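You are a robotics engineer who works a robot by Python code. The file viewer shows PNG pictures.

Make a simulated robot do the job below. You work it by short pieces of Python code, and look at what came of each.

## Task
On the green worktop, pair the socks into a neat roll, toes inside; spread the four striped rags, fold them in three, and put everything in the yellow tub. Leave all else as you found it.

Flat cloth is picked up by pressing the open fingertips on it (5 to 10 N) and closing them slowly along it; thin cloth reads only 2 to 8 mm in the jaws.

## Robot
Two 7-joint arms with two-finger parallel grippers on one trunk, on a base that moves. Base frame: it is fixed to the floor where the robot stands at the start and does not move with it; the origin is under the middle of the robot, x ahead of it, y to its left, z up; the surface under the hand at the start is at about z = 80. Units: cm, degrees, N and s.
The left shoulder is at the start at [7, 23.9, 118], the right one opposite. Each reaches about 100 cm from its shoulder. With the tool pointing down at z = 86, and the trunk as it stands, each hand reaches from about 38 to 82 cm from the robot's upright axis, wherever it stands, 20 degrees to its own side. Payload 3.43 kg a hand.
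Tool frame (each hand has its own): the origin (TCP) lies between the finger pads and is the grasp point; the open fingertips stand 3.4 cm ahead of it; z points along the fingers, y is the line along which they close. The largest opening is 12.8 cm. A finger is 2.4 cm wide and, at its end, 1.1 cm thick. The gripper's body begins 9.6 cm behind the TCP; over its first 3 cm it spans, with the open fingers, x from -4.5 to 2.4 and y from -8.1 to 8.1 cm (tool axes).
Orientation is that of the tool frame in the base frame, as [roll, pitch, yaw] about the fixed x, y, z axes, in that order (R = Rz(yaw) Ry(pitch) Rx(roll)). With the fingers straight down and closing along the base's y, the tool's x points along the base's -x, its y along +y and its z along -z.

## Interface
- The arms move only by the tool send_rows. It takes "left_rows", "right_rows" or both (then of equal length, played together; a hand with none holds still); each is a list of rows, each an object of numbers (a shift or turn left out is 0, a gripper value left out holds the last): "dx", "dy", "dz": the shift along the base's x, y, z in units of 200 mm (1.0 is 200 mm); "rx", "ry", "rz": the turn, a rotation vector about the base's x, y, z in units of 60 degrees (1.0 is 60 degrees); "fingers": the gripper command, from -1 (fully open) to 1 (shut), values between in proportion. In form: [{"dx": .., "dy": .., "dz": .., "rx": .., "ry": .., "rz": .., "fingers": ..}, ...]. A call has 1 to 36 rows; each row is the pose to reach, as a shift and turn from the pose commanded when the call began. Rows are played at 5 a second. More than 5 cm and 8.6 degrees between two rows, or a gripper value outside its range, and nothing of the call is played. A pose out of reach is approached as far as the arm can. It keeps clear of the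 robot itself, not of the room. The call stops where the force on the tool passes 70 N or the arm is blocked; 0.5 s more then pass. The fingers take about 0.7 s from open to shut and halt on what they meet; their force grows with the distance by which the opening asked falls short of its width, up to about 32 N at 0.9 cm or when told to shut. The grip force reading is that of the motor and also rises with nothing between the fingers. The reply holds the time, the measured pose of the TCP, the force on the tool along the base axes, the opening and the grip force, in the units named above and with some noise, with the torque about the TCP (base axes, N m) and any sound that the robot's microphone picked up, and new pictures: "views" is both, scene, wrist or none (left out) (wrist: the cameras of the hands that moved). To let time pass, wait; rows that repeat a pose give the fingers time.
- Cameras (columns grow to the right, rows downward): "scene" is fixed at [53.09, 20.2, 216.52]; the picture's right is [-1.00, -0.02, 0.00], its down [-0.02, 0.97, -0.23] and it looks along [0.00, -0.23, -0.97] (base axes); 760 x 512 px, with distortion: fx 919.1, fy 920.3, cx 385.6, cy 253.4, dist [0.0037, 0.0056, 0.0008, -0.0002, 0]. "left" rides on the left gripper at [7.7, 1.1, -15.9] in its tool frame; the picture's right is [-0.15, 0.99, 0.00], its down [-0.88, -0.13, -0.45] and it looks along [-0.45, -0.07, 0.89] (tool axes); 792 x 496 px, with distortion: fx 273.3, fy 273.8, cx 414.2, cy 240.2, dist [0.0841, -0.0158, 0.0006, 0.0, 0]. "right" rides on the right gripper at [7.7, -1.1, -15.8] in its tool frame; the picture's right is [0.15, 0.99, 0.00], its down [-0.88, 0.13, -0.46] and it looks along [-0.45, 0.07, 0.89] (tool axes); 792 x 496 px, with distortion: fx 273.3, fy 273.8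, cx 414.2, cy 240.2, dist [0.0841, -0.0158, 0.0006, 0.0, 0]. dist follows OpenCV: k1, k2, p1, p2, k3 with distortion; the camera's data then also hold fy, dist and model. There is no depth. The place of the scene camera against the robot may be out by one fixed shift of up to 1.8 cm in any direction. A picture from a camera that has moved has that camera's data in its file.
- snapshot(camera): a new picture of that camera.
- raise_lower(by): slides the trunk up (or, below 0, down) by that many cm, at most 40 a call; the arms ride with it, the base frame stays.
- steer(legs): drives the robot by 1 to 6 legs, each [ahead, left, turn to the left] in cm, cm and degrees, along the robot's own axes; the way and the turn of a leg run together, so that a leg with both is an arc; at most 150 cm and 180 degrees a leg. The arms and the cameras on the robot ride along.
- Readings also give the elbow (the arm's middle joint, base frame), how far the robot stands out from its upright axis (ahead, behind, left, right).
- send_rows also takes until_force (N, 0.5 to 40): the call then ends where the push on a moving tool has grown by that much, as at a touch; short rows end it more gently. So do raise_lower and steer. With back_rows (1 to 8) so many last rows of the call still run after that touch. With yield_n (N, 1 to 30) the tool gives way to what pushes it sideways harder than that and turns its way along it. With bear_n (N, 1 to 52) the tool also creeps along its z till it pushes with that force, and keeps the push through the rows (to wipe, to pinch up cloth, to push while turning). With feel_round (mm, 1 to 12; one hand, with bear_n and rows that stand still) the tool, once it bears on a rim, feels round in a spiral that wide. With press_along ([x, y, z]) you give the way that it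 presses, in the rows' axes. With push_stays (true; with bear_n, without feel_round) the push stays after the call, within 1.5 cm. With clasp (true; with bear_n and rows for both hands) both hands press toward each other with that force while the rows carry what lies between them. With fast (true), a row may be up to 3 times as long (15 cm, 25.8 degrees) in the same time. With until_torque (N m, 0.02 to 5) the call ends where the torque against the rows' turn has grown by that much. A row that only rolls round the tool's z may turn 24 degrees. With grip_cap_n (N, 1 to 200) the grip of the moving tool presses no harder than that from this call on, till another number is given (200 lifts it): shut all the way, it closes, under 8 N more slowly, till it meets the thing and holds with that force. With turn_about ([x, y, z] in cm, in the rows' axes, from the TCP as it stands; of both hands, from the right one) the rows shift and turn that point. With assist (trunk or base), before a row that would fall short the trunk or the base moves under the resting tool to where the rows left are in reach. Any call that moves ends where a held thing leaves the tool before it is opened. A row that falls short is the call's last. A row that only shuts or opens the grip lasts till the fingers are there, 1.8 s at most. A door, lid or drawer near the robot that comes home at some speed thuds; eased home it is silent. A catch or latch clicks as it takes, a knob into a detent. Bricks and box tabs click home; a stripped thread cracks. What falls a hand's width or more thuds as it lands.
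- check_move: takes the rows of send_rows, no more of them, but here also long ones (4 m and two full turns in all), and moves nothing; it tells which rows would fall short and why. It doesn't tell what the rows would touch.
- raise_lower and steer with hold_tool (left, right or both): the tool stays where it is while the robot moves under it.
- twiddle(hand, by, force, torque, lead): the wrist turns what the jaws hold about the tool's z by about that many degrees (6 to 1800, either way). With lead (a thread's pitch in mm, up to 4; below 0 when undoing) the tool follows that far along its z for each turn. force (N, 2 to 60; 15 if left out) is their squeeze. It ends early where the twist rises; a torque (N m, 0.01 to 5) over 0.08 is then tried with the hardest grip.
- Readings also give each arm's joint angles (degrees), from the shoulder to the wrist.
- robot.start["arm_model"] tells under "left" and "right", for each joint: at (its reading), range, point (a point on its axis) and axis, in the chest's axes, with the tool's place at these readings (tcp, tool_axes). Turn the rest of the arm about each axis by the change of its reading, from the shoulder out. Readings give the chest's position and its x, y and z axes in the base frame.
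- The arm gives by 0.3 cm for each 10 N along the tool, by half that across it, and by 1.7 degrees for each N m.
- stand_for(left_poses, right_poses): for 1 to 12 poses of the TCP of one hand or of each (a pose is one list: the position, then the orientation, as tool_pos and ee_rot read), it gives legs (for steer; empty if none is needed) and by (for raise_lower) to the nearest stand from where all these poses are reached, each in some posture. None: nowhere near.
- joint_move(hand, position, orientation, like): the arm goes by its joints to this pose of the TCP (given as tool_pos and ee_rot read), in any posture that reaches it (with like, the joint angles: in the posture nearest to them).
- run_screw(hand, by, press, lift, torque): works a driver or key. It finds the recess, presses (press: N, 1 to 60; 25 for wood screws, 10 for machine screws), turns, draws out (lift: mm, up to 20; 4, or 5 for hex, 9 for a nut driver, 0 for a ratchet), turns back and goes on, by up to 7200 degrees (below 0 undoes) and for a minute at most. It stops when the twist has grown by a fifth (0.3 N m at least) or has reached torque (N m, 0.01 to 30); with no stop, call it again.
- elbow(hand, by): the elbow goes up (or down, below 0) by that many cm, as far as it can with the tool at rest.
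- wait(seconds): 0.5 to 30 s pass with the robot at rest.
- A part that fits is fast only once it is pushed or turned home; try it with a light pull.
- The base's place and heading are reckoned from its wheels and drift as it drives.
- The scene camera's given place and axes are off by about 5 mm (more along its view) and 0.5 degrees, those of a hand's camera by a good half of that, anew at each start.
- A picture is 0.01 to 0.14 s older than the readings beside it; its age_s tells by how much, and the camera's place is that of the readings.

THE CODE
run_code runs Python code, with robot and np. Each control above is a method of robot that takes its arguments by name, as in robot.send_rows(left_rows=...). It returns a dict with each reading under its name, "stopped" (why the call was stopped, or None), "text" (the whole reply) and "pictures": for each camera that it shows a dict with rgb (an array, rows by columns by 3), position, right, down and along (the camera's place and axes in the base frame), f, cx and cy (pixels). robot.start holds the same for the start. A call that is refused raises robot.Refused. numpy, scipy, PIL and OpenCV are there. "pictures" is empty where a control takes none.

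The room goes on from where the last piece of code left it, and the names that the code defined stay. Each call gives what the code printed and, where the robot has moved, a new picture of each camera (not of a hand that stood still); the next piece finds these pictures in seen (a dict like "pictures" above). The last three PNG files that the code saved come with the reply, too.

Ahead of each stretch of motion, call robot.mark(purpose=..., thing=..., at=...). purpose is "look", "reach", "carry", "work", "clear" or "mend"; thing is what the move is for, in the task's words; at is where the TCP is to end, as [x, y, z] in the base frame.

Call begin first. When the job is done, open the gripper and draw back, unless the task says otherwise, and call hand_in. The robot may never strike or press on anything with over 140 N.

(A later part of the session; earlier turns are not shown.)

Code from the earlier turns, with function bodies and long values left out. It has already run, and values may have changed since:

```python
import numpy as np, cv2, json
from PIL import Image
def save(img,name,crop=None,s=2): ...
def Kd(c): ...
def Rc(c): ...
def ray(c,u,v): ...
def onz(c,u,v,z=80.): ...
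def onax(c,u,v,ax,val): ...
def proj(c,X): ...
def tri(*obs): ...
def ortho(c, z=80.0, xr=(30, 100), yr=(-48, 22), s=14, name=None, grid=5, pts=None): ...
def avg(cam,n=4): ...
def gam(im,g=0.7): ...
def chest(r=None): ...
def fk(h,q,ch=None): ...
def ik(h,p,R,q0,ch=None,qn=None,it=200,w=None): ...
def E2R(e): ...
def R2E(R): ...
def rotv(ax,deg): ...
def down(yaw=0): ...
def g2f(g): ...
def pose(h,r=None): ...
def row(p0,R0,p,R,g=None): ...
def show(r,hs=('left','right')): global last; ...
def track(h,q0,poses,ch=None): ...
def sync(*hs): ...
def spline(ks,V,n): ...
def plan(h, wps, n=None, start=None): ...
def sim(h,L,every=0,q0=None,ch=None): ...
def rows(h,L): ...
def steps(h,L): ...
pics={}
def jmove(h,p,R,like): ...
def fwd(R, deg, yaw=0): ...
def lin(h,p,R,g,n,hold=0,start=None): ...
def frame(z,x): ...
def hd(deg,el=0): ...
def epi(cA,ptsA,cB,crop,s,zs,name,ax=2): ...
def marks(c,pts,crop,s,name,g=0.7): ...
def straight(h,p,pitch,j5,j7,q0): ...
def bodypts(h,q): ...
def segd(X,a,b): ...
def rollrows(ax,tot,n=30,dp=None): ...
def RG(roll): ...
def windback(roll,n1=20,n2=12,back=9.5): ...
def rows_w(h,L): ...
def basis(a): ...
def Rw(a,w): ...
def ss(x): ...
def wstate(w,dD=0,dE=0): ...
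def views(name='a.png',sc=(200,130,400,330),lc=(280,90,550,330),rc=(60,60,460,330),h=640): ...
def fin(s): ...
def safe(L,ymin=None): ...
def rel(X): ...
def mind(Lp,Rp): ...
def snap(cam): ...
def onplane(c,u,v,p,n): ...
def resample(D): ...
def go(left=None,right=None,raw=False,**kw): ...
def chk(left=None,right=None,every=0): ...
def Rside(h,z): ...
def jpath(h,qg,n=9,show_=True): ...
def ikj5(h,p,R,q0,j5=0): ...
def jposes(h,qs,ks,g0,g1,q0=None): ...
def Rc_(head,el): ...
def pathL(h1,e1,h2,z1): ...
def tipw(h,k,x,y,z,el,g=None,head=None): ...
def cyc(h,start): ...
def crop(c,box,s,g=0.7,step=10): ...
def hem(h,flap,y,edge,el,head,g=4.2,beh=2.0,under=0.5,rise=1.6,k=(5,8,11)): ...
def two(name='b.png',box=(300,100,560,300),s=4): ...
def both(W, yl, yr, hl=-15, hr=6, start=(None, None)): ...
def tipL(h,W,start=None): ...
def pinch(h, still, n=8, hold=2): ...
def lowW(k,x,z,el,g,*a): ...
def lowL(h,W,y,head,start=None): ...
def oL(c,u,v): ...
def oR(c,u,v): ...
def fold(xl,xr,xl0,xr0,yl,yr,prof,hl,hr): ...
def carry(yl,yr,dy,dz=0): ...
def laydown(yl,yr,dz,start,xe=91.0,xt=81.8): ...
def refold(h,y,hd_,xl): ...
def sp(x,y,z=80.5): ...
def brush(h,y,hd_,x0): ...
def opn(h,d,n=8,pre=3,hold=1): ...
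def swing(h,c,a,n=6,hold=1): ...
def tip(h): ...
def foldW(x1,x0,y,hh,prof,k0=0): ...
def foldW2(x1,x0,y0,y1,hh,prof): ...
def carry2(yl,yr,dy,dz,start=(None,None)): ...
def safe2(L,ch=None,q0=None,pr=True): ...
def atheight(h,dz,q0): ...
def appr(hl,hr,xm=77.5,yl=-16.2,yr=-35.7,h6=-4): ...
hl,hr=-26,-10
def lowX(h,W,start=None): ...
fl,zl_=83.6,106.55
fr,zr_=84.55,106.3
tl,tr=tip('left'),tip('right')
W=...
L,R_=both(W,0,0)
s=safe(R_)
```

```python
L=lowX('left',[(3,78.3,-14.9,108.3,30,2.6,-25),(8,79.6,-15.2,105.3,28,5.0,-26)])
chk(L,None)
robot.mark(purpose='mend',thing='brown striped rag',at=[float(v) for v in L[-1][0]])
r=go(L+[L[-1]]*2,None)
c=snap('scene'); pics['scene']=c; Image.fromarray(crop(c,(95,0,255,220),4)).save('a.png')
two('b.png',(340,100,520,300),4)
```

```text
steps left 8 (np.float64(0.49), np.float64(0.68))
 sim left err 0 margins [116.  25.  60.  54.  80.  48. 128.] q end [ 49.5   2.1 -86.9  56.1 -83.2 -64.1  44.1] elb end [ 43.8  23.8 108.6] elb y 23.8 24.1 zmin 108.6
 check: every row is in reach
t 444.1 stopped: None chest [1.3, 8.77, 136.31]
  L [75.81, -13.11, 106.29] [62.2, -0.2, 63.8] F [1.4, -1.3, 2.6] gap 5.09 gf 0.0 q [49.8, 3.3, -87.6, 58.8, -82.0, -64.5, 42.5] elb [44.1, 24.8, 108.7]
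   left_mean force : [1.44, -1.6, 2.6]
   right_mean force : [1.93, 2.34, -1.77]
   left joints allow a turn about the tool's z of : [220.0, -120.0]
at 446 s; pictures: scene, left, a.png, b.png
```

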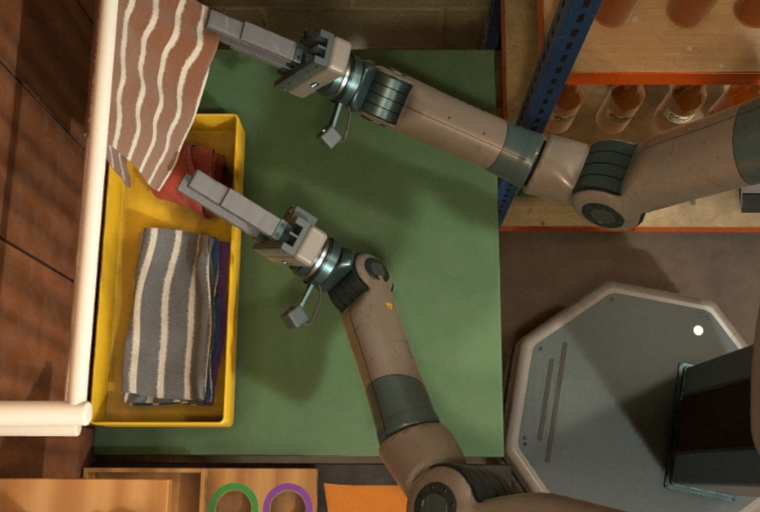

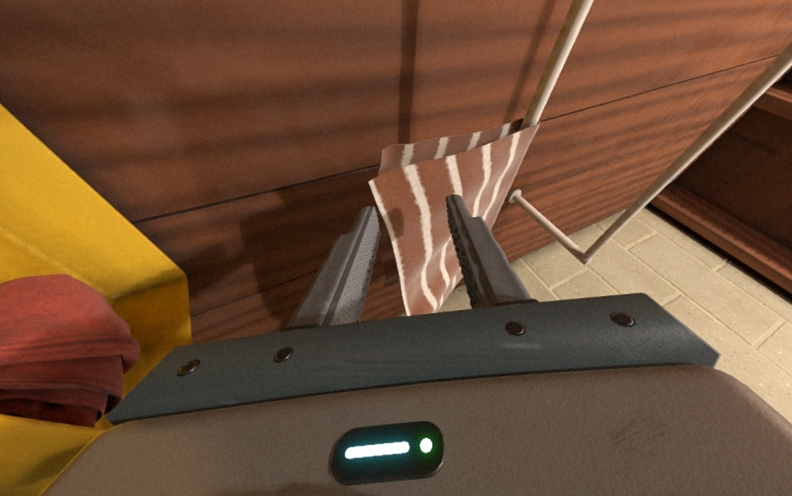

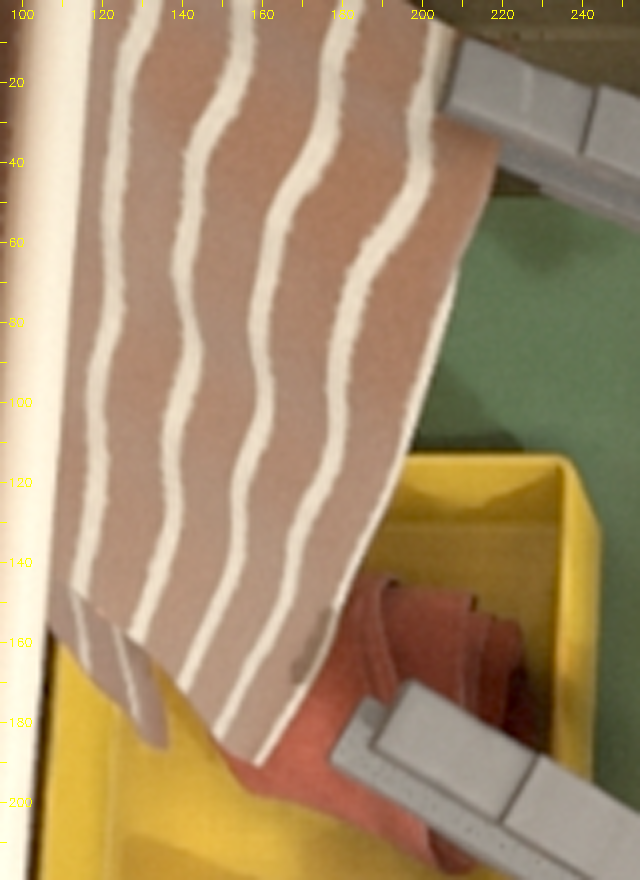

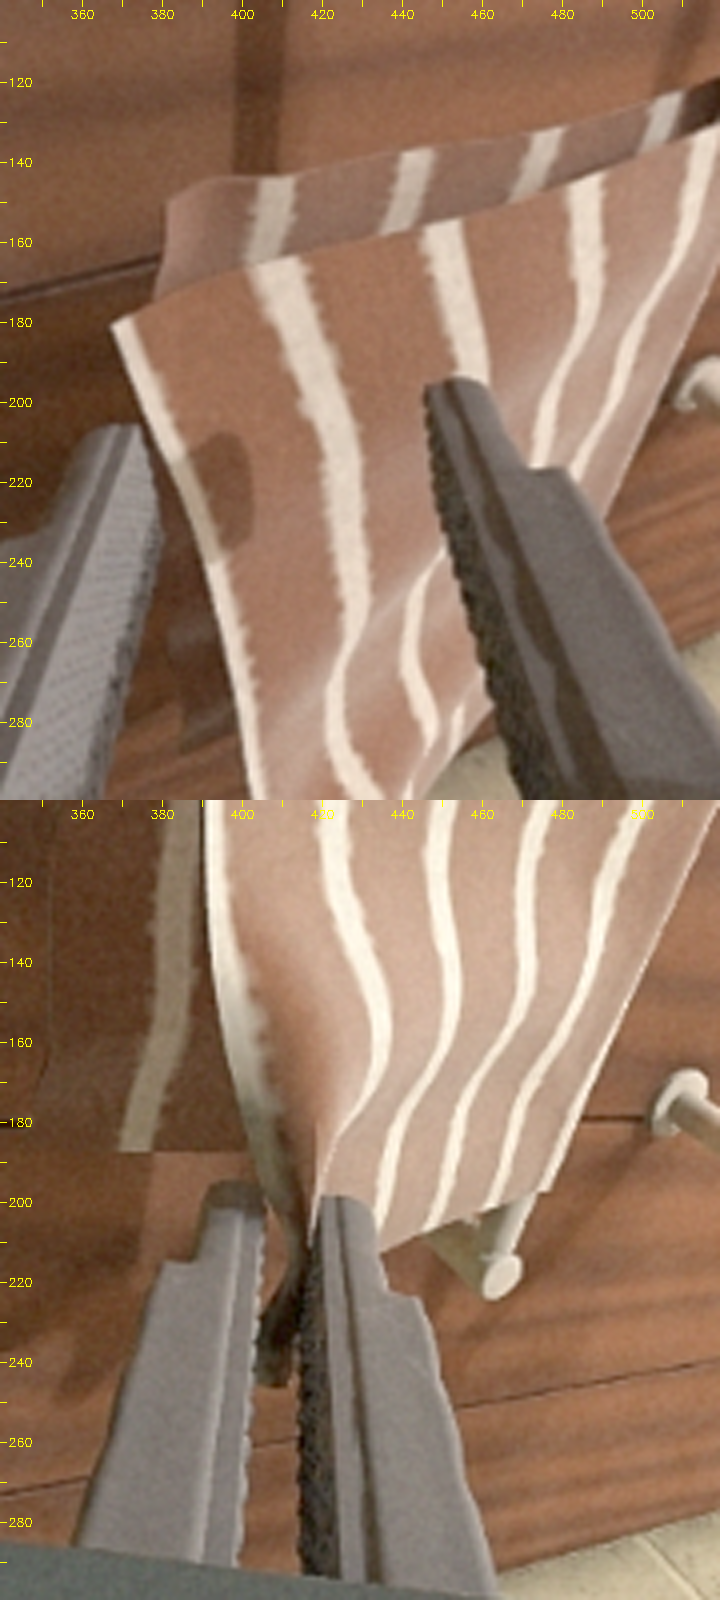

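```python
l=pics['left']; c=pics['scene']
print('FL',tri((c,159.5,190.5),oL(l,367,180.5)))
print('BL',tri((c,135.5,186.5),oL(l,381,150)), tri((c,135.5,186.5),oL(l,384,147)))
for z in (106.4,107):
  for uv in [(165,182),(170,174),(175,165),(180,151)]: print(z,uv,np.round(onz(c,*uv,z),2))
for uv in [(375,198),(383,215),(391,237)]:
    print(uv,[np.round(onz(*oL(l,*uv),z),2) for z in (106.4,107)])
```

```text
FL (array([ 82.38, -13.48, 105.87]), [0.08, 0.08])
BL (array([ 84.83, -13.06, 108.25]), [0.25, 0.25]) (array([ 84.79, -12.91, 108.53]), [0.32, 0.32])
106.4 (165, 182) [ 81.58 -14.51 106.4 ]
106.4 (170, 174) [ 81.03 -15.57 106.4 ]
106.4 (175, 165) [ 80.49 -16.77 106.4 ]
106.4 (180, 151) [ 79.99 -18.65 106.4 ]
107 (165, 182) [ 81.42 -14.32 107.  ]
107 (170, 174) [ 80.88 -15.37 107.  ]
107 (175, 165) [ 80.34 -16.57 107.  ]
107 (180, 151) [ 79.85 -18.43 107.  ]
(375, 198) [array([ 82.3 , -15.29, 106.4 ]), array([ 83.78, -16.73, 107.  ])]
(383, 215) [array([ 80.75, -15.86, 106.4 ]), array([ 82.09, -17.35, 107.  ])]
(391, 237) [array([ 79.22, -17.02, 106.4 ]), array([ 80.42, -18.62, 107.  ])]
at 446 s; pictures: none, as the robot has not moved
```

```python
L=lowX('left',[(3,81.4,-15.5,105.1,28,5.0,hl),(6,83.0,-16.1,105.5,28,5.0,hl),(9,82.95,-16.1,106.9,28,5.0,hl),(11,82.3,-15.8,107.2,28,4.6,hl),(17,81.0,-15.3,108.4,28,0,hl)])
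chk(L,None)
r=go(L+[L[-1]]*2,None)
c=snap('scene'); pics['scene']=c; Image.fromarray(crop(c,(95,0,255,220),4)).save('a.png')
two('b.png',(340,100,520,300),4)
```

```text
steps left 17 (np.float64(0.71), np.float64(0.0))
 sim left err 0.01 margins [116.  21.  59.  43.  80.  51. 120.] q end [ 52.   -0.1 -87.8  50.2 -82.5 -62.9  48. ] elb end [ 44.5  22.  110.1] elb y 20.5 23.4 zmin 109.0
 check: every row is in reach
t 450.3 stopped: None chest [1.31, 8.77, 136.31]
  L [78.34, -13.76, 107.12] [62.1, -0.1, 63.9] F [1.7, -1.5, 2.3] gap 0.19 gf 31.9 q [51.6, 1.1, -86.9, 52.7, -82.9, -62.6, 46.4] elb [44.6, 22.9, 109.8]
   left_mean force : [1.81, -1.33, 2.5]
   right_mean force : [1.97, 2.35, -1.74]
   left joints allow a turn about the tool's z of : [220.0, -120.0]
at 451 s; pictures: scene, left, a.png, b.png
```

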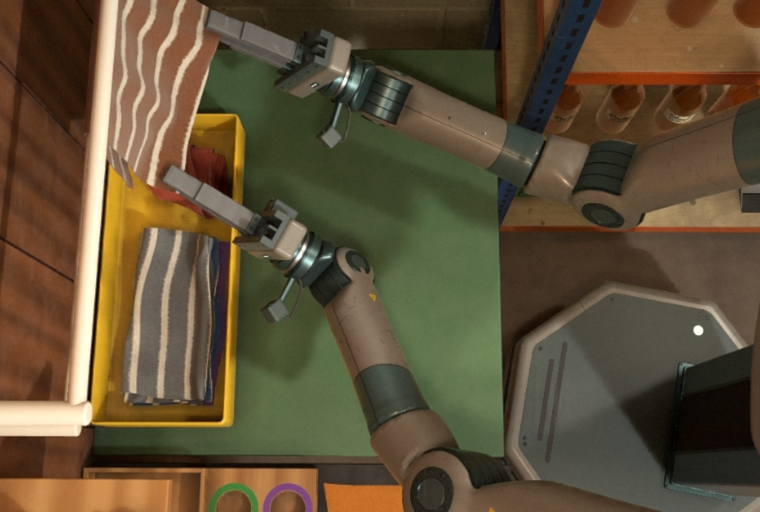

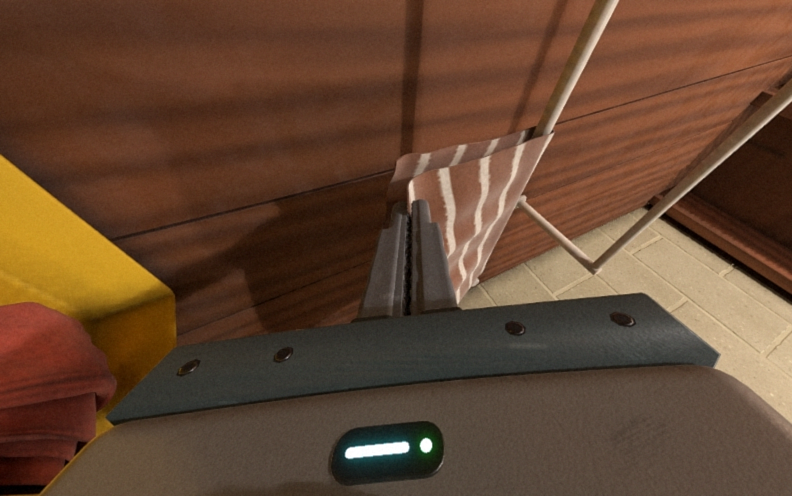

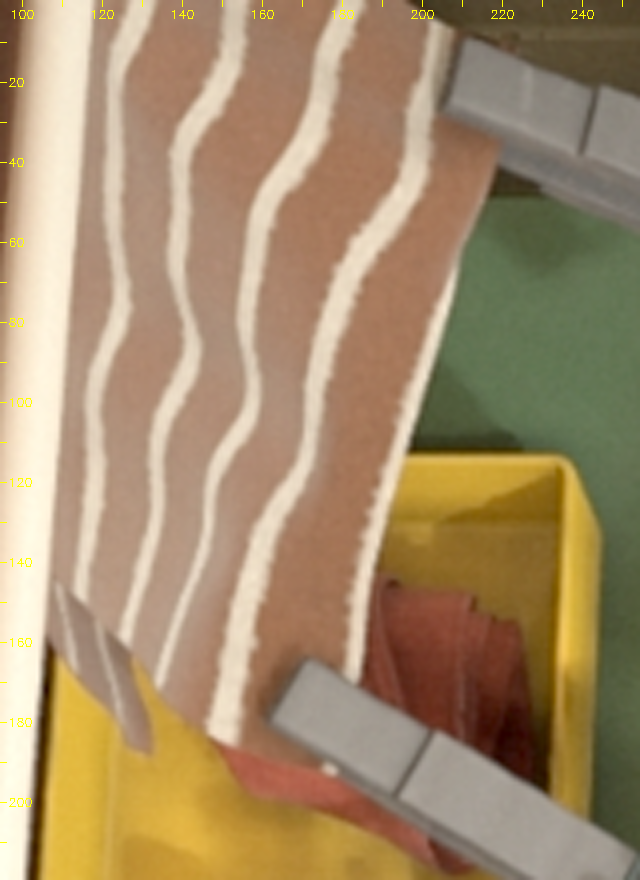

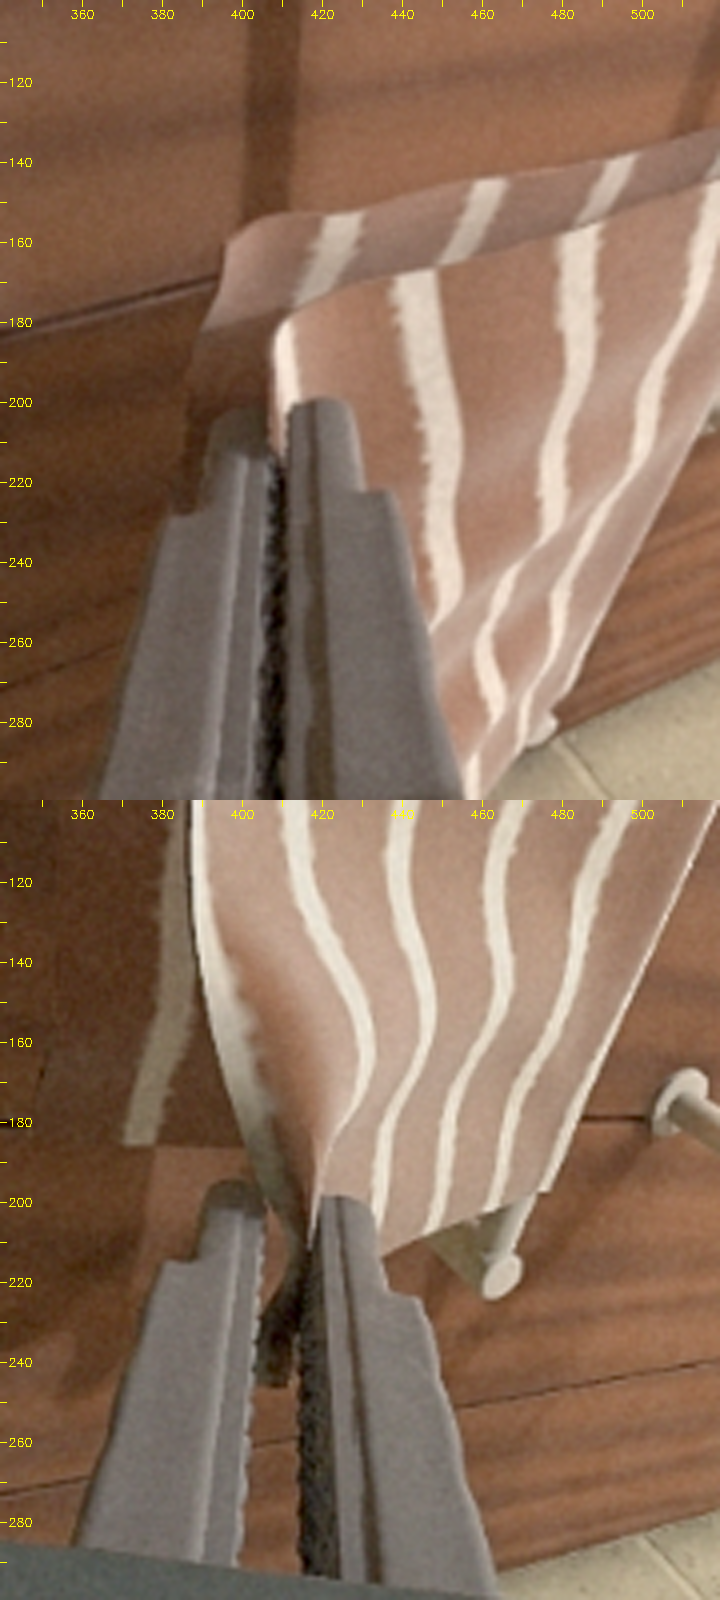

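```python
print(tip('left'),tip('right'))
WL=[(3,77.5,-14.6,110,30,0,-25),(8,69,-12.4,113,35,0,-24),(13,60.5,-7.9,115.5,37,0,-22),(19,51,0.9,117.5,38,0,-19),(25,40,8.5,118,38,0,-16),(29,34.5,10.6,118,38,0,-15)]
WR=[(3,75.5,-34.3,111,32,0,-10),(8,69,-32.3,113,35,0,-9),(13,60.5,-27.7,115.5,37,0,-6),(19,51,-19,117.5,38,0,0),(25,40,-11.5,118,38,0,5),(29,34.5,-9.4,118,38,0,6)]
L=tipL('left',WL); R_=tipL('right',WR)
print(np.round([np.linalg.norm(a[0]+2*a[1][:,2]-b[0]-2*b[1][:,2]) for a,b in zip(L,R_)],1))
chk(L,R_); s=safe(R_)
if s>3:
    robot.mark(purpose='carry',thing='brown striped rag',at=[float(v) for v in L[-1][0]])
    r=go(L,R_)
```

```text
[ 81.  -15.3 108.7] [ 77.01143639 -34.71370369 110.44002339]
[20.2 20.1 20.1 20.1 20.2 20.2 20.2 20.2 20.2 20.2 20.2 20.1 20.1 20.1 20.1 20.2 20.2 20.2 20.3 20.3 20.3 20.3 20.4 20.4 20.4 20.4 20.4 20.4 20.4]
 steps left 29 (np.float64(2.4), np.float64(1.17))
 sim left err 0 margins [ 84.  24.  45.  12.  47.  24. 126.] q end [  18.1   30.  -102.1  131.8 -116.7  -90.6  -11.6] elb end [26.3 47.5 99.4] elb y 22.6 47.5 zmin 99.4
 steps right 29 (np.float64(2.36), np.float64(1.1))
 sim right err 0.01 margins [ 26.  15. 132.  10. 130.  78.  47.] q end [-40.2  -8.3  -5.6 134.5 -33.9  37.2 120.6] elb end [-19.9  -5.2 101.9] elb y -17.7 -5.2 zmin 93.5
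 check: every row is in reach
 shelf clearance 5.4 elbow end [-19.9  -5.2 101.9]
t 457.9 stopped: None chest [0.86, 9.0, 136.29]
  L [31.87, 11.52, 115.89] [52.1, -0.3, 74.7] F [2.3, -1.8, 2.8] gap 0.19 gf 31.6 q [18.3, 30.2, -102.5, 132.1, -116.8, -90.4, -11.9] elb [26.4, 47.8, 99.4]
  R [31.85, -9.72, 115.85] [51.5, 0.1, 96.0] F [2.2, 2.4, -1.6] gap 0.87 gf 17.7 q [-39.8, -6.7, -6.4, 134.3, -30.8, 36.8, 117.7] elb [-20.0, -6.2, 101.6]
   left joints allow a turn about the tool's z of : [220.0, -190.0]
   right joints allow a turn about the tool's z of : [150.0, -10.0]
at 458 s; pictures: scene, right, left
```

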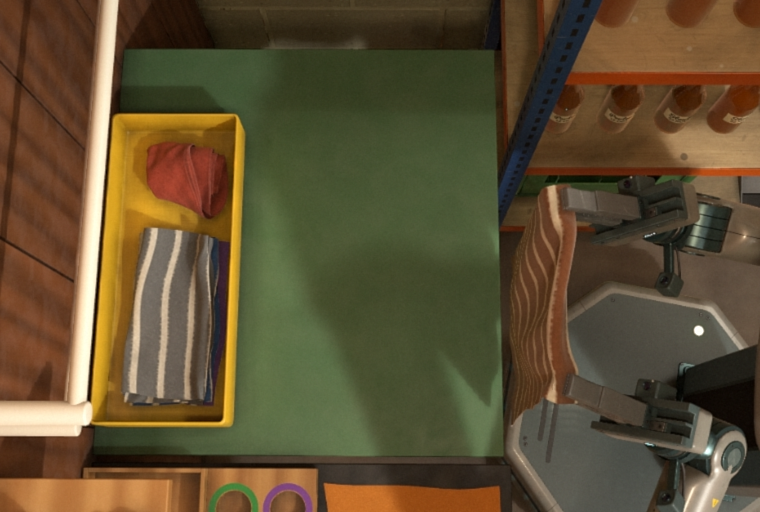

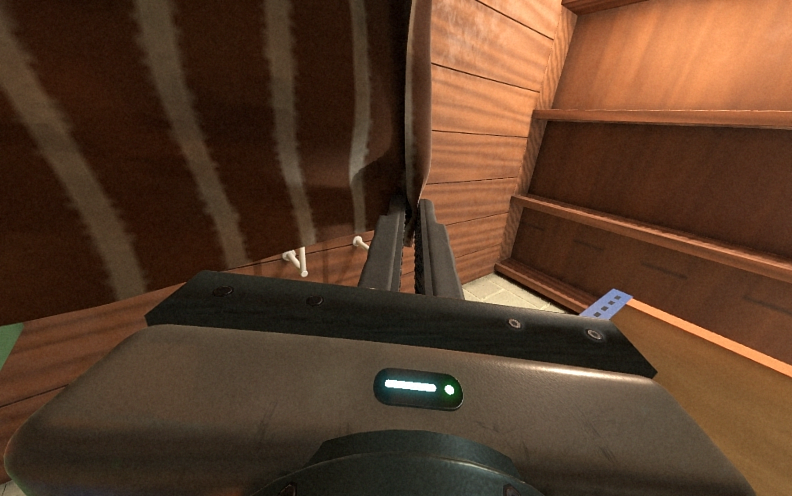

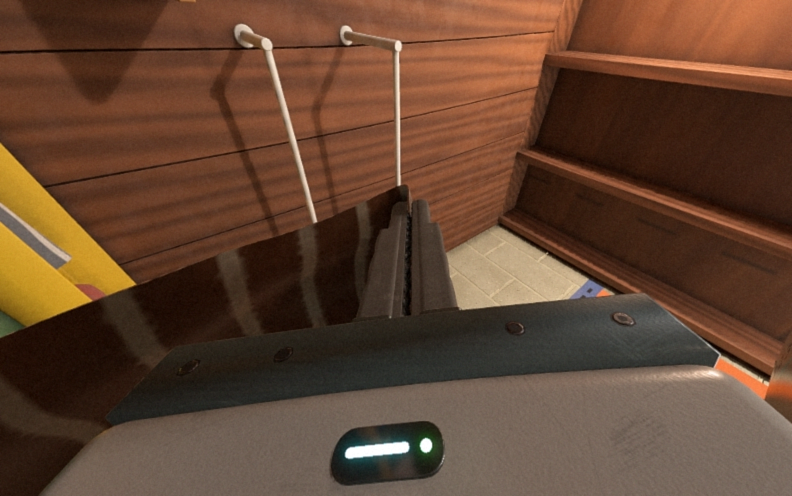

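```python
W=[(3,34,113,33,0,-15,6,10.6,-9.4),(8,39,106,22,0,-15,5,10.6,-9.4),(13,47,99,3,0,-14,4,10.65,-9.45),(18,55,92,-28,0,-11,4,10.7,-9.5),(23,62,86.5,-55,0,-8,3,10.8,-9.55),(29,68.8,81.3,-72,0,-6,3,10.9,-9.6)]
L,R_=both(W,0,0)
chk(L,R_); s=safe(R_)
if s>3:
    robot.mark(purpose='work',thing='brown striped rag',at=[float(v) for v in L[-1][0]])
    r=go(L,R_)
    c=snap('scene'); ortho(c,80.2,(28,78),(-18,18),20,'a.png',grid=2)
    two('b.png',(260,100,520,300),3)
```

```text
steps left 29 (np.float64(2.04), np.float64(6.7))
 sim left err 0.01 margins [ 81.  48.  44.  14.  48.  20. 142.] q end [ 46.9  24.8 -68.   86.5  36.3 -79.2 -29.6] elb end [ 43.8  41.1 109.9] elb y 41.1 50.1 zmin 98.9
 steps right 29 (np.float64(2.04), np.float64(6.66))
 sim right err 0 margins [ 24.  16. 114.  11. 125.  28.  47.] q end [ 33.5   2.4 -31.1  75.2  13.9 -86.  106.6] elb end [ 28.7 -20.5 102.3] elb y -26.0 -6.2 zmin 94.6
 check: every row is in reach
 shelf clearance 3.2 elbow end [ 28.7 -20.5 102.3]
t 465.2 stopped: None chest [1.32, 8.92, 136.26]
  L [67.73, 11.19, 84.49] [161.9, 0.4, 84.0] F [-0.6, 0.3, 1.0] gap 0.19 gf 31.8 q [46.8, 26.0, -68.4, 89.1, 36.1, -79.5, -28.2] elb [44.1, 41.8, 109.9]
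  R [67.75, -9.77, 84.48] [162.1, -0.4, 93.1] F [0.0, 1.0, -1.2] gap 0.86 gf 17.2 q [32.3, 2.5, -30.0, 77.8, 13.3, -87.3, 106.1] elb [28.3, -20.5, 101.6]
   left joints allow a turn about the tool's z of : [180.0, -220.0]
   right joints allow a turn about the tool's z of : [80.0, -330.0]
at 466 s; pictures: scene, right, left, a.png, b.png
```

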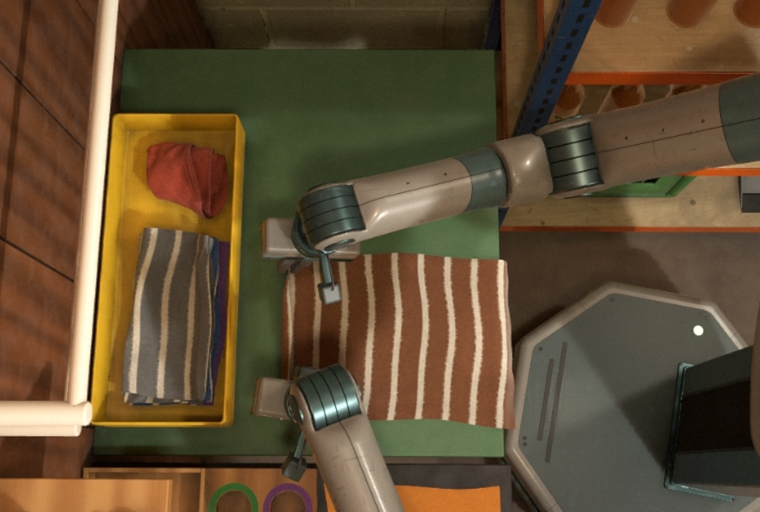

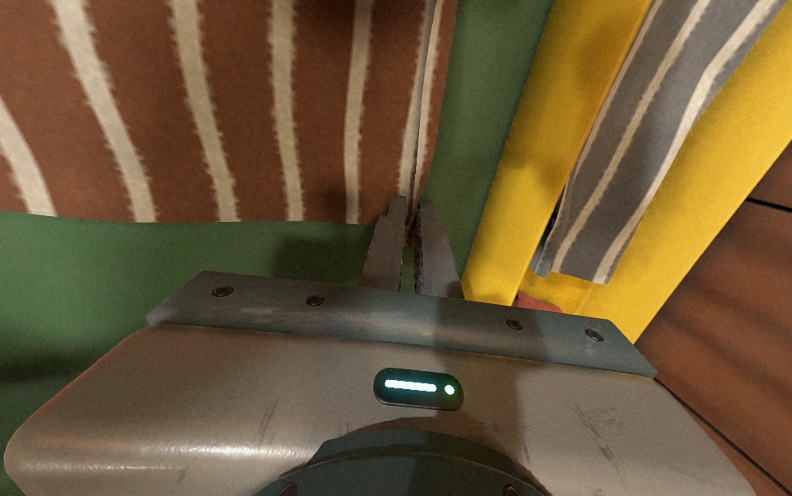

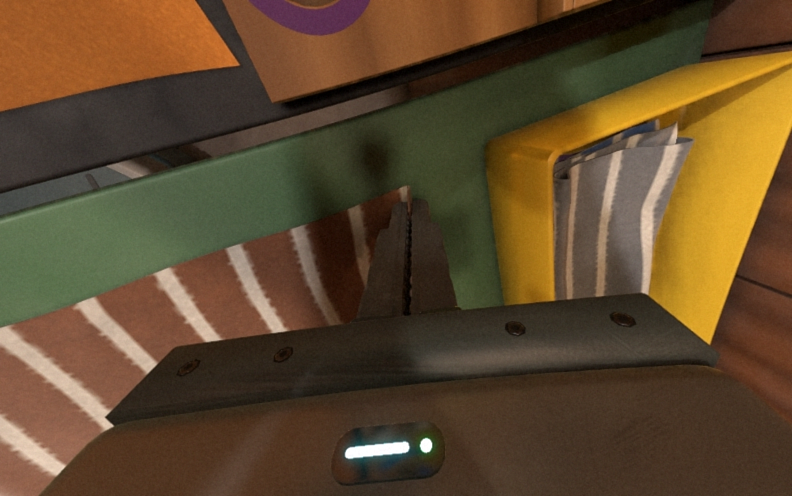

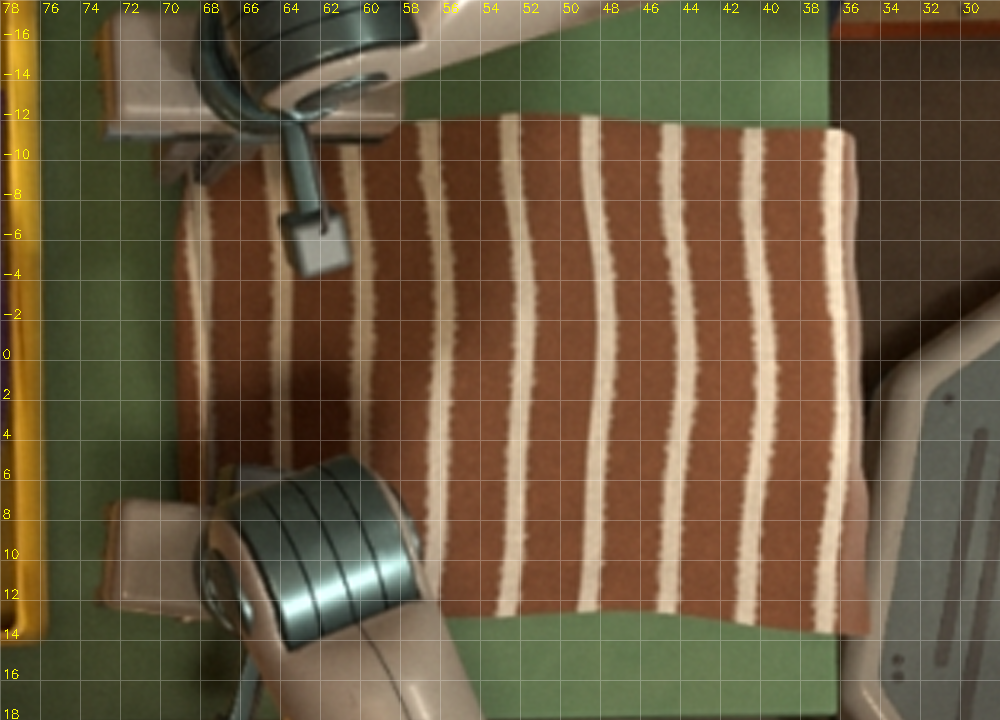

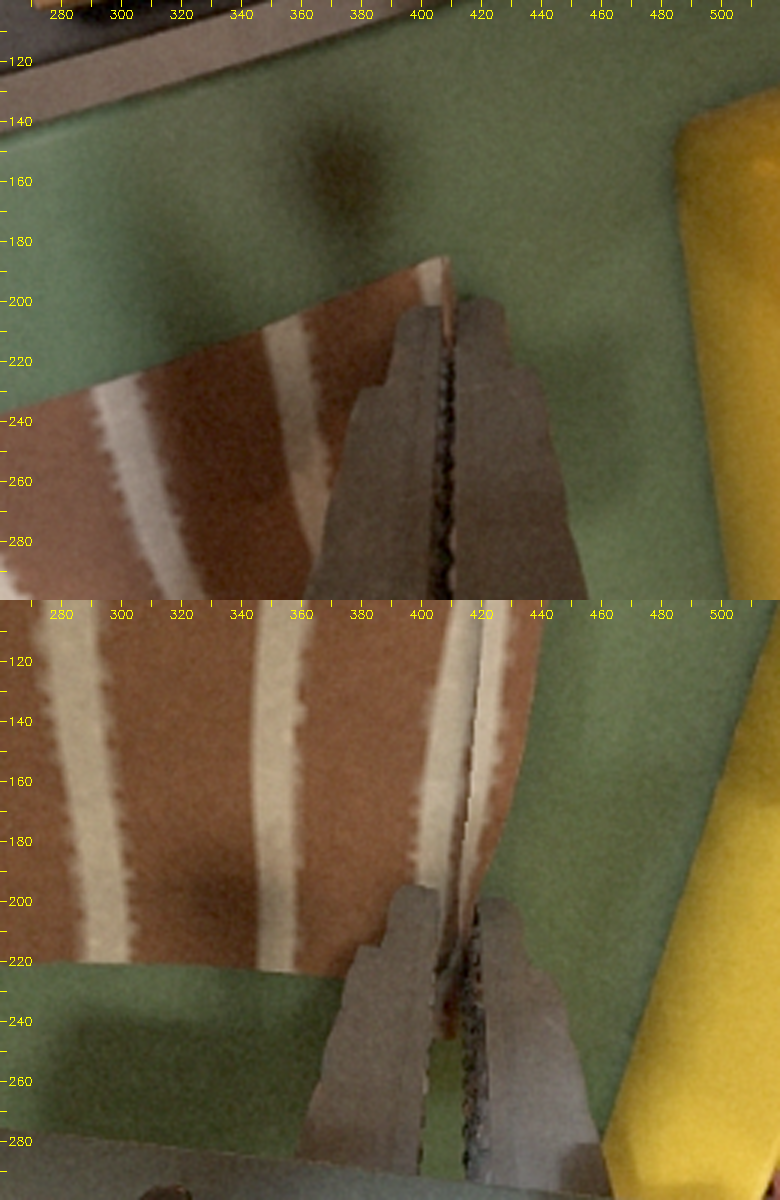

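```python
x0=68.8
W=[(3,x0+1.7,81.7,-76,3.4,-6,3),(5,x0+2.3,82.5,-82,3.6,-6,3),(8,x0+1.8,84,-89,3.8,-5,2)]
L,R_=both(W,10.9,-9.6)
chk(L,R_); s=safe(R_)
if s>3:
    robot.mark(purpose='work',thing='brown striped rag',at=[float(v) for v in L[-1][0]])
    r=go(L,R_)
    c=snap('scene'); ortho(c,80.2,(28,78),(-18,18),20,'a.png',grid=2)
    two('b.png',(260,100,520,300),3)
```

```text
steps left 8 (np.float64(0.77), np.float64(3.19))
 sim left err 0 margins [114.  42.  79.  58. 109.  27. 131.] q end [ 55.   19.3 -65.   69.6  54.6 -87.9 -41.4] elb end [ 48.   36.4 113.7] elb y 36.4 41.0 zmin 110.2
 steps right 8 (np.float64(0.77), np.float64(3.19))
 sim right err 0 margins [100.  19. 117.  50. 146.  19.  66.] q end [ 47.8  -4.  -28.4  52.4  18.1 -96.3 102.8] elb end [ 37.2 -17.3 109.8] elb y -20.1 -17.3 zmin 102.3
 check: every row is in reach
 shelf clearance 9.1 elbow end [ 37.2 -17.3 109.8]
t 467.9 stopped: None chest [1.41, 8.92, 136.26]
  L [70.55, 11.09, 87.33] [178.9, 0.2, 84.9] F [0.0, -0.4, -0.4] gap 3.7 gf 0.1 q [54.6, 20.1, -64.7, 71.8, 54.3, -88.4, -40.6] elb [47.8, 37.0, 113.5]
  R [70.62, -9.68, 87.37] [178.9, -0.1, 92.2] F [0.1, -0.3, -0.3] gap 3.65 gf 0.0 q [46.9, -3.6, -28.0, 55.0, 17.7, -97.4, 102.8] elb [36.8, -17.5, 109.2]
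   left joints allow a turn about the tool's z of : [140.0, -260.0]
   right joints allow a turn about the tool's z of : [80.0, -290.0]
at 468 s; pictures: scene, right, left, a.png, b.png
```

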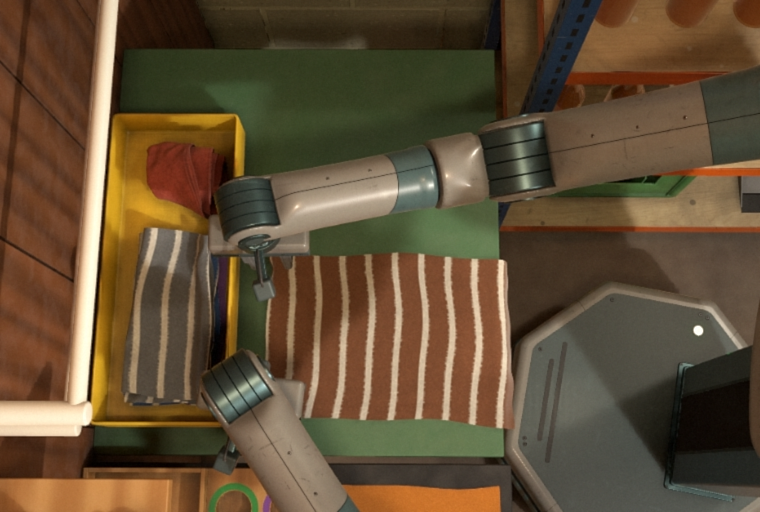

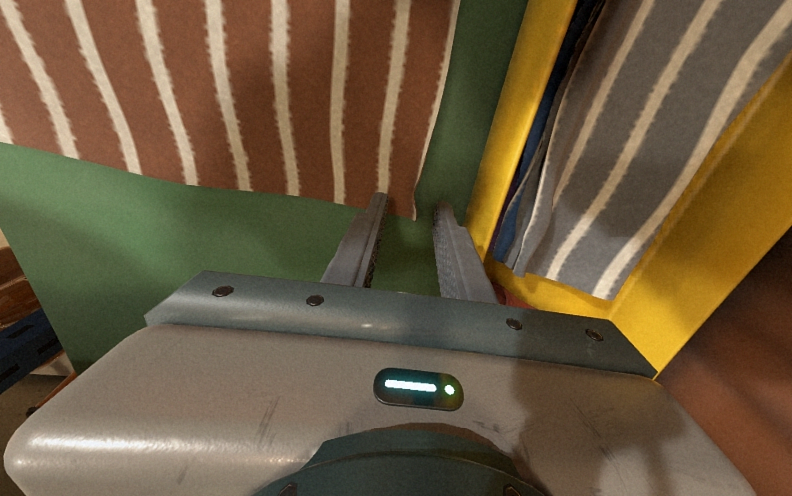

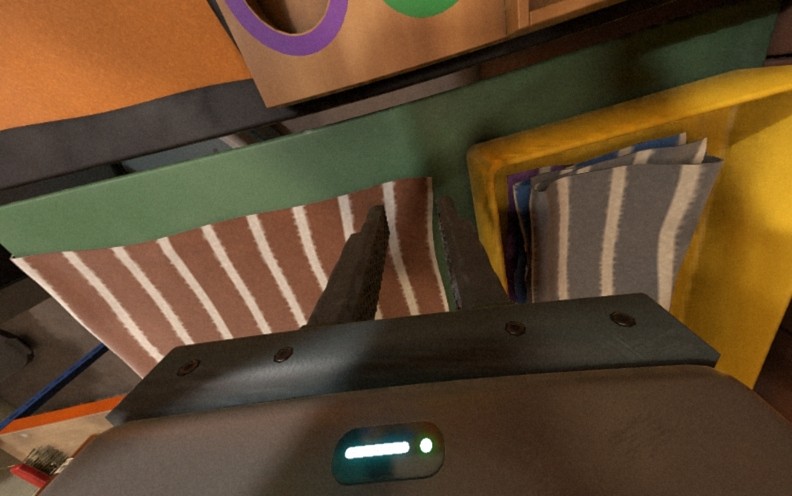

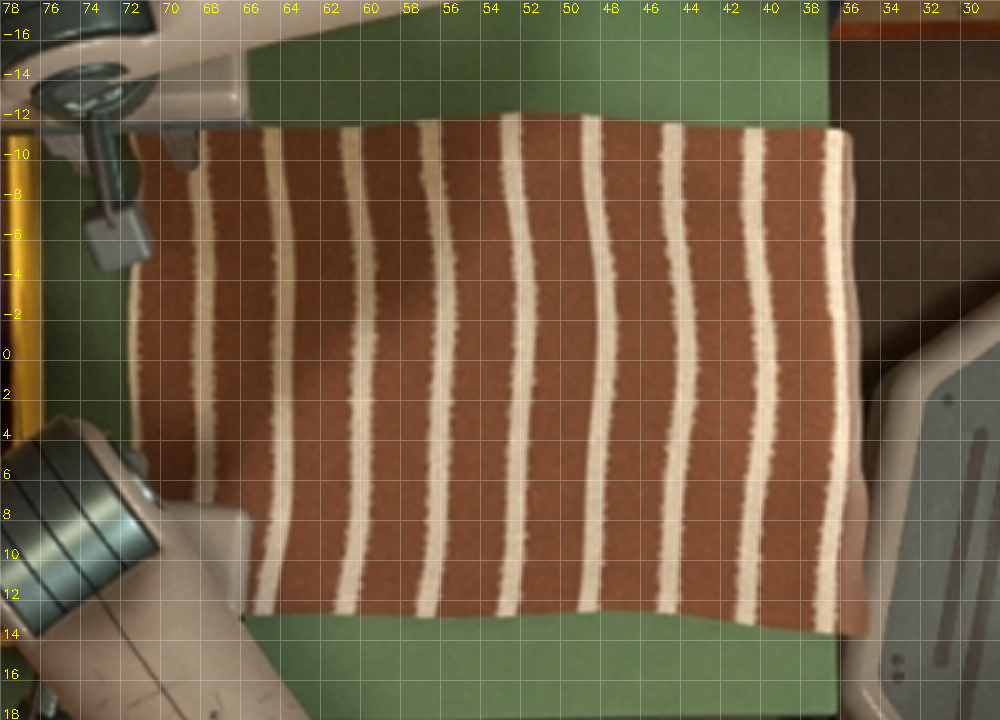

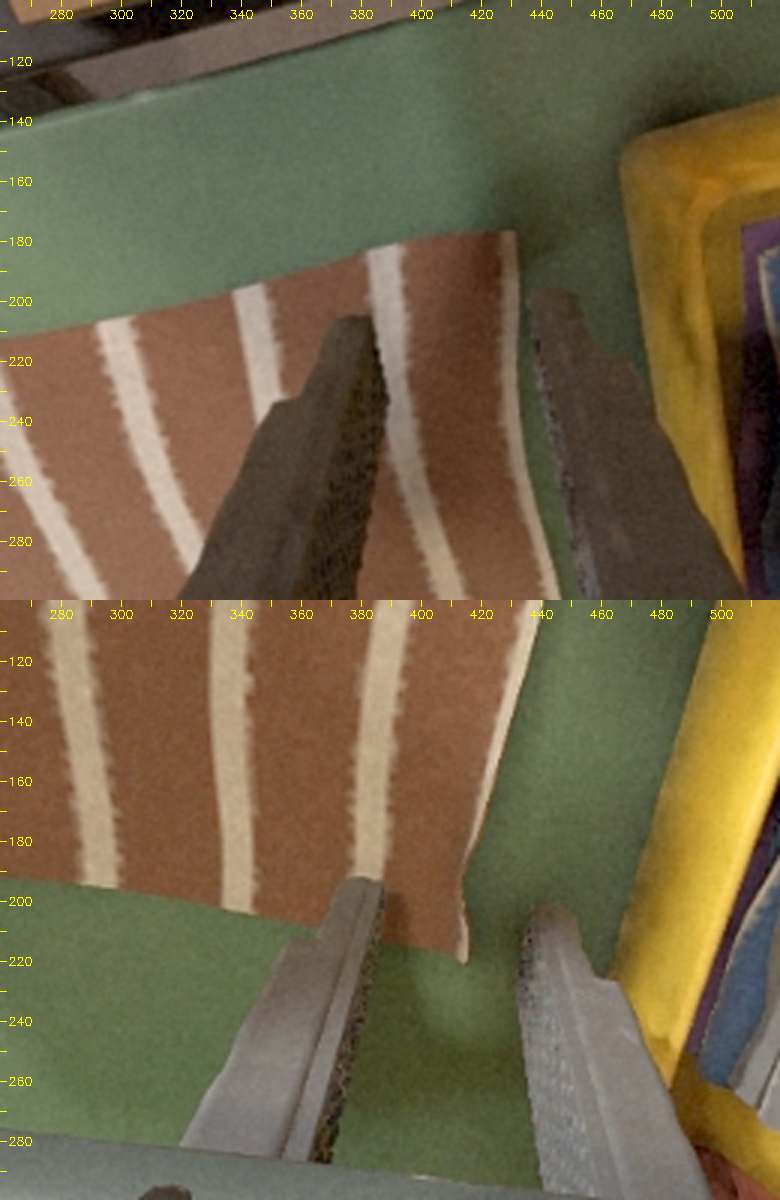

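```python
l=pics['left']; r_=pics['right']; pics['scene']=c
Image.fromarray(crop(c,(245,240,315,310),12)).save('a.png')
Image.fromarray(crop(r_,(370,150,460,240),9)).save('b.png')
for uv in [(431,177),(431,200),(432,225),(445,295)]: print('L',uv,np.round(onz(*oL(l,*uv),80.2),2))
for uv in [(415,221),(414,195),(422,170),(438,105),(383,205),(386,150)]: print('R',uv,np.round(onz(*oR(r_,*uv),80.2),2),np.round(onz(*oR(r_,*uv),81.5),2))
```

```text
L (431, 177) [72.71 12.59 80.2 ]
L (431, 200) [72.3 10.6 80.2]
L (432, 225) [71.9   8.21 80.2 ]
L (445, 295) [71.6  -0.05 80.2 ]
R (415, 221) [ 71.7 -11.9  80.2] [ 71.54 -11.34  81.5 ]
R (414, 195) [71.13 -9.49 80.2 ] [71.01 -9.07 81.5 ]
R (422, 170) [71.38 -7.24 80.2 ] [71.24 -6.95 81.5 ]
R (438, 105) [71.57 -2.35 80.2 ] [71.41 -2.34 81.5 ]
R (383, 205) [ 68.6  -10.88  80.2 ] [ 68.62 -10.38  81.5 ]
R (386, 150) [68.2  -6.21 80.2 ] [68.24 -5.98 81.5 ]
at 468 s; pictures: a.png, b.png
```

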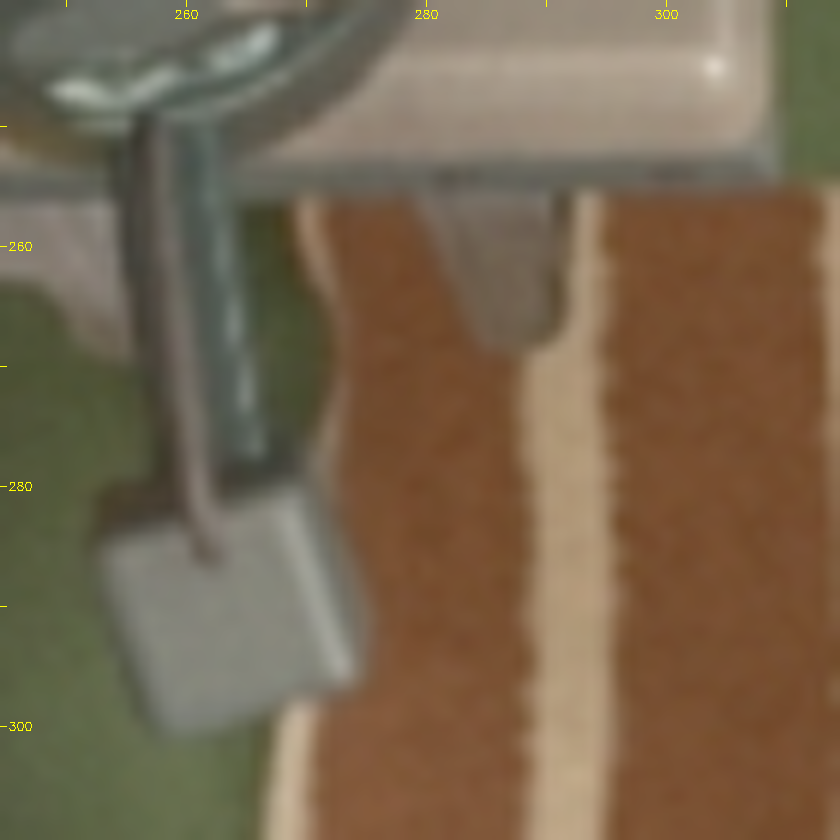

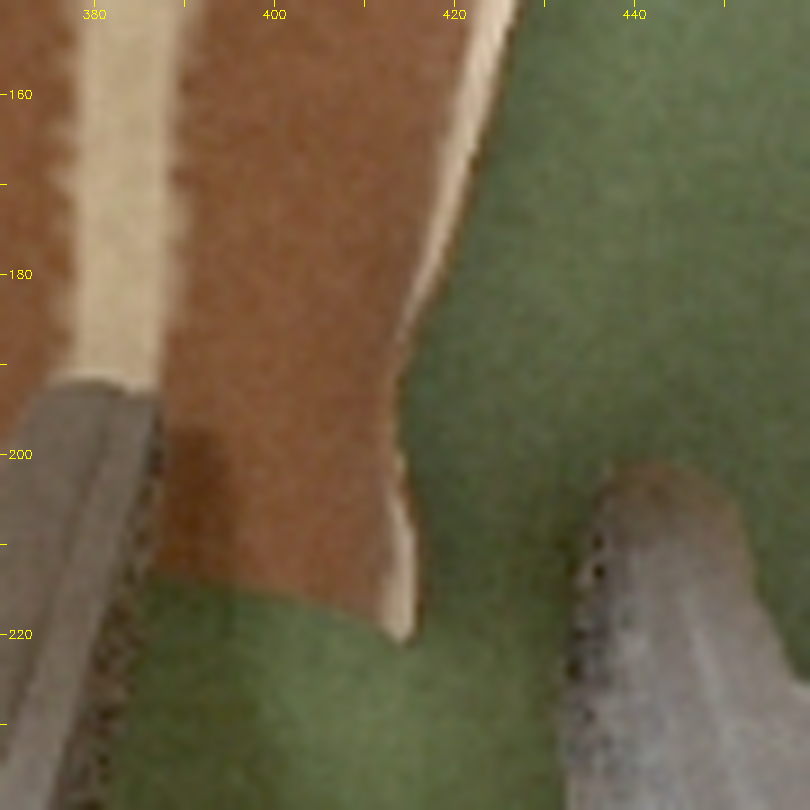

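```python
L=tipL('left',[(3,70.8,10.8,82.2,-92,3.8,-5),(6,70.8,10.8,80.75,-92.5,3.8,-5)])
R_=tipL('right',[(3,70.1,-9.8,82.2,-92,3.8,2),(6,69.95,-9.9,80.75,-92.5,3.8,2)])
chk(L,R_); s=safe(R_)
if s>3:
    robot.mark(purpose='reach',thing='brown striped rag',at=[float(v) for v in L[-1][0]])
    r=go(L,R_)
    two('b.png',(340,140,480,260),6)
```

```text
steps left 6 (np.float64(0.72), np.float64(1.3))
 sim left err 0.01 margins [115.  39.  82.  58. 108.  27. 126.] q end [ 54.6  16.  -65.   60.1  55.9 -85.9 -46.5] elb end [ 48.   33.9 113.1] elb y 33.9 35.9 zmin 113.1
 steps right 6 (np.float64(0.72), np.float64(1.3))
 sim right err 0.01 margins [114.  18. 119.  41. 146.  19.  70.] q end [ 49.4  -5.5 -28.   42.9  18.1 -92.5 100.7] elb end [ 38.1 -16.3 110.8] elb y -17.1 -16.3 zmin 110.0
 check: every row is in reach
 shelf clearance 12.3 elbow end [ 38.1 -16.3 110.8]
t 470.3 stopped: None chest [1.42, 8.91, 136.26]
  L [71.0, 11.0, 84.2] [-177.5, 0.3, 85.0] F [-0.6, -0.4, 0.4] gap 3.7 gf 0.1 q [54.3, 17.0, -64.7, 62.4, 55.8, -86.3, -45.7] elb [47.8, 34.7, 113.0]
  R [70.17, -9.93, 84.16] [-177.8, -0.1, 92.2] F [-1.0, -0.1, -0.9] gap 3.65 gf 0.1 q [48.2, -4.9, -27.8, 46.1, 17.8, -93.8, 101.0] elb [37.5, -16.6, 110.1]
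   left joints allow a turn about the tool's z of : [130.0, -260.0]
   right joints allow a turn about the tool's z of : [80.0, -290.0]
at 470 s; pictures: scene, right, left, b.png
```

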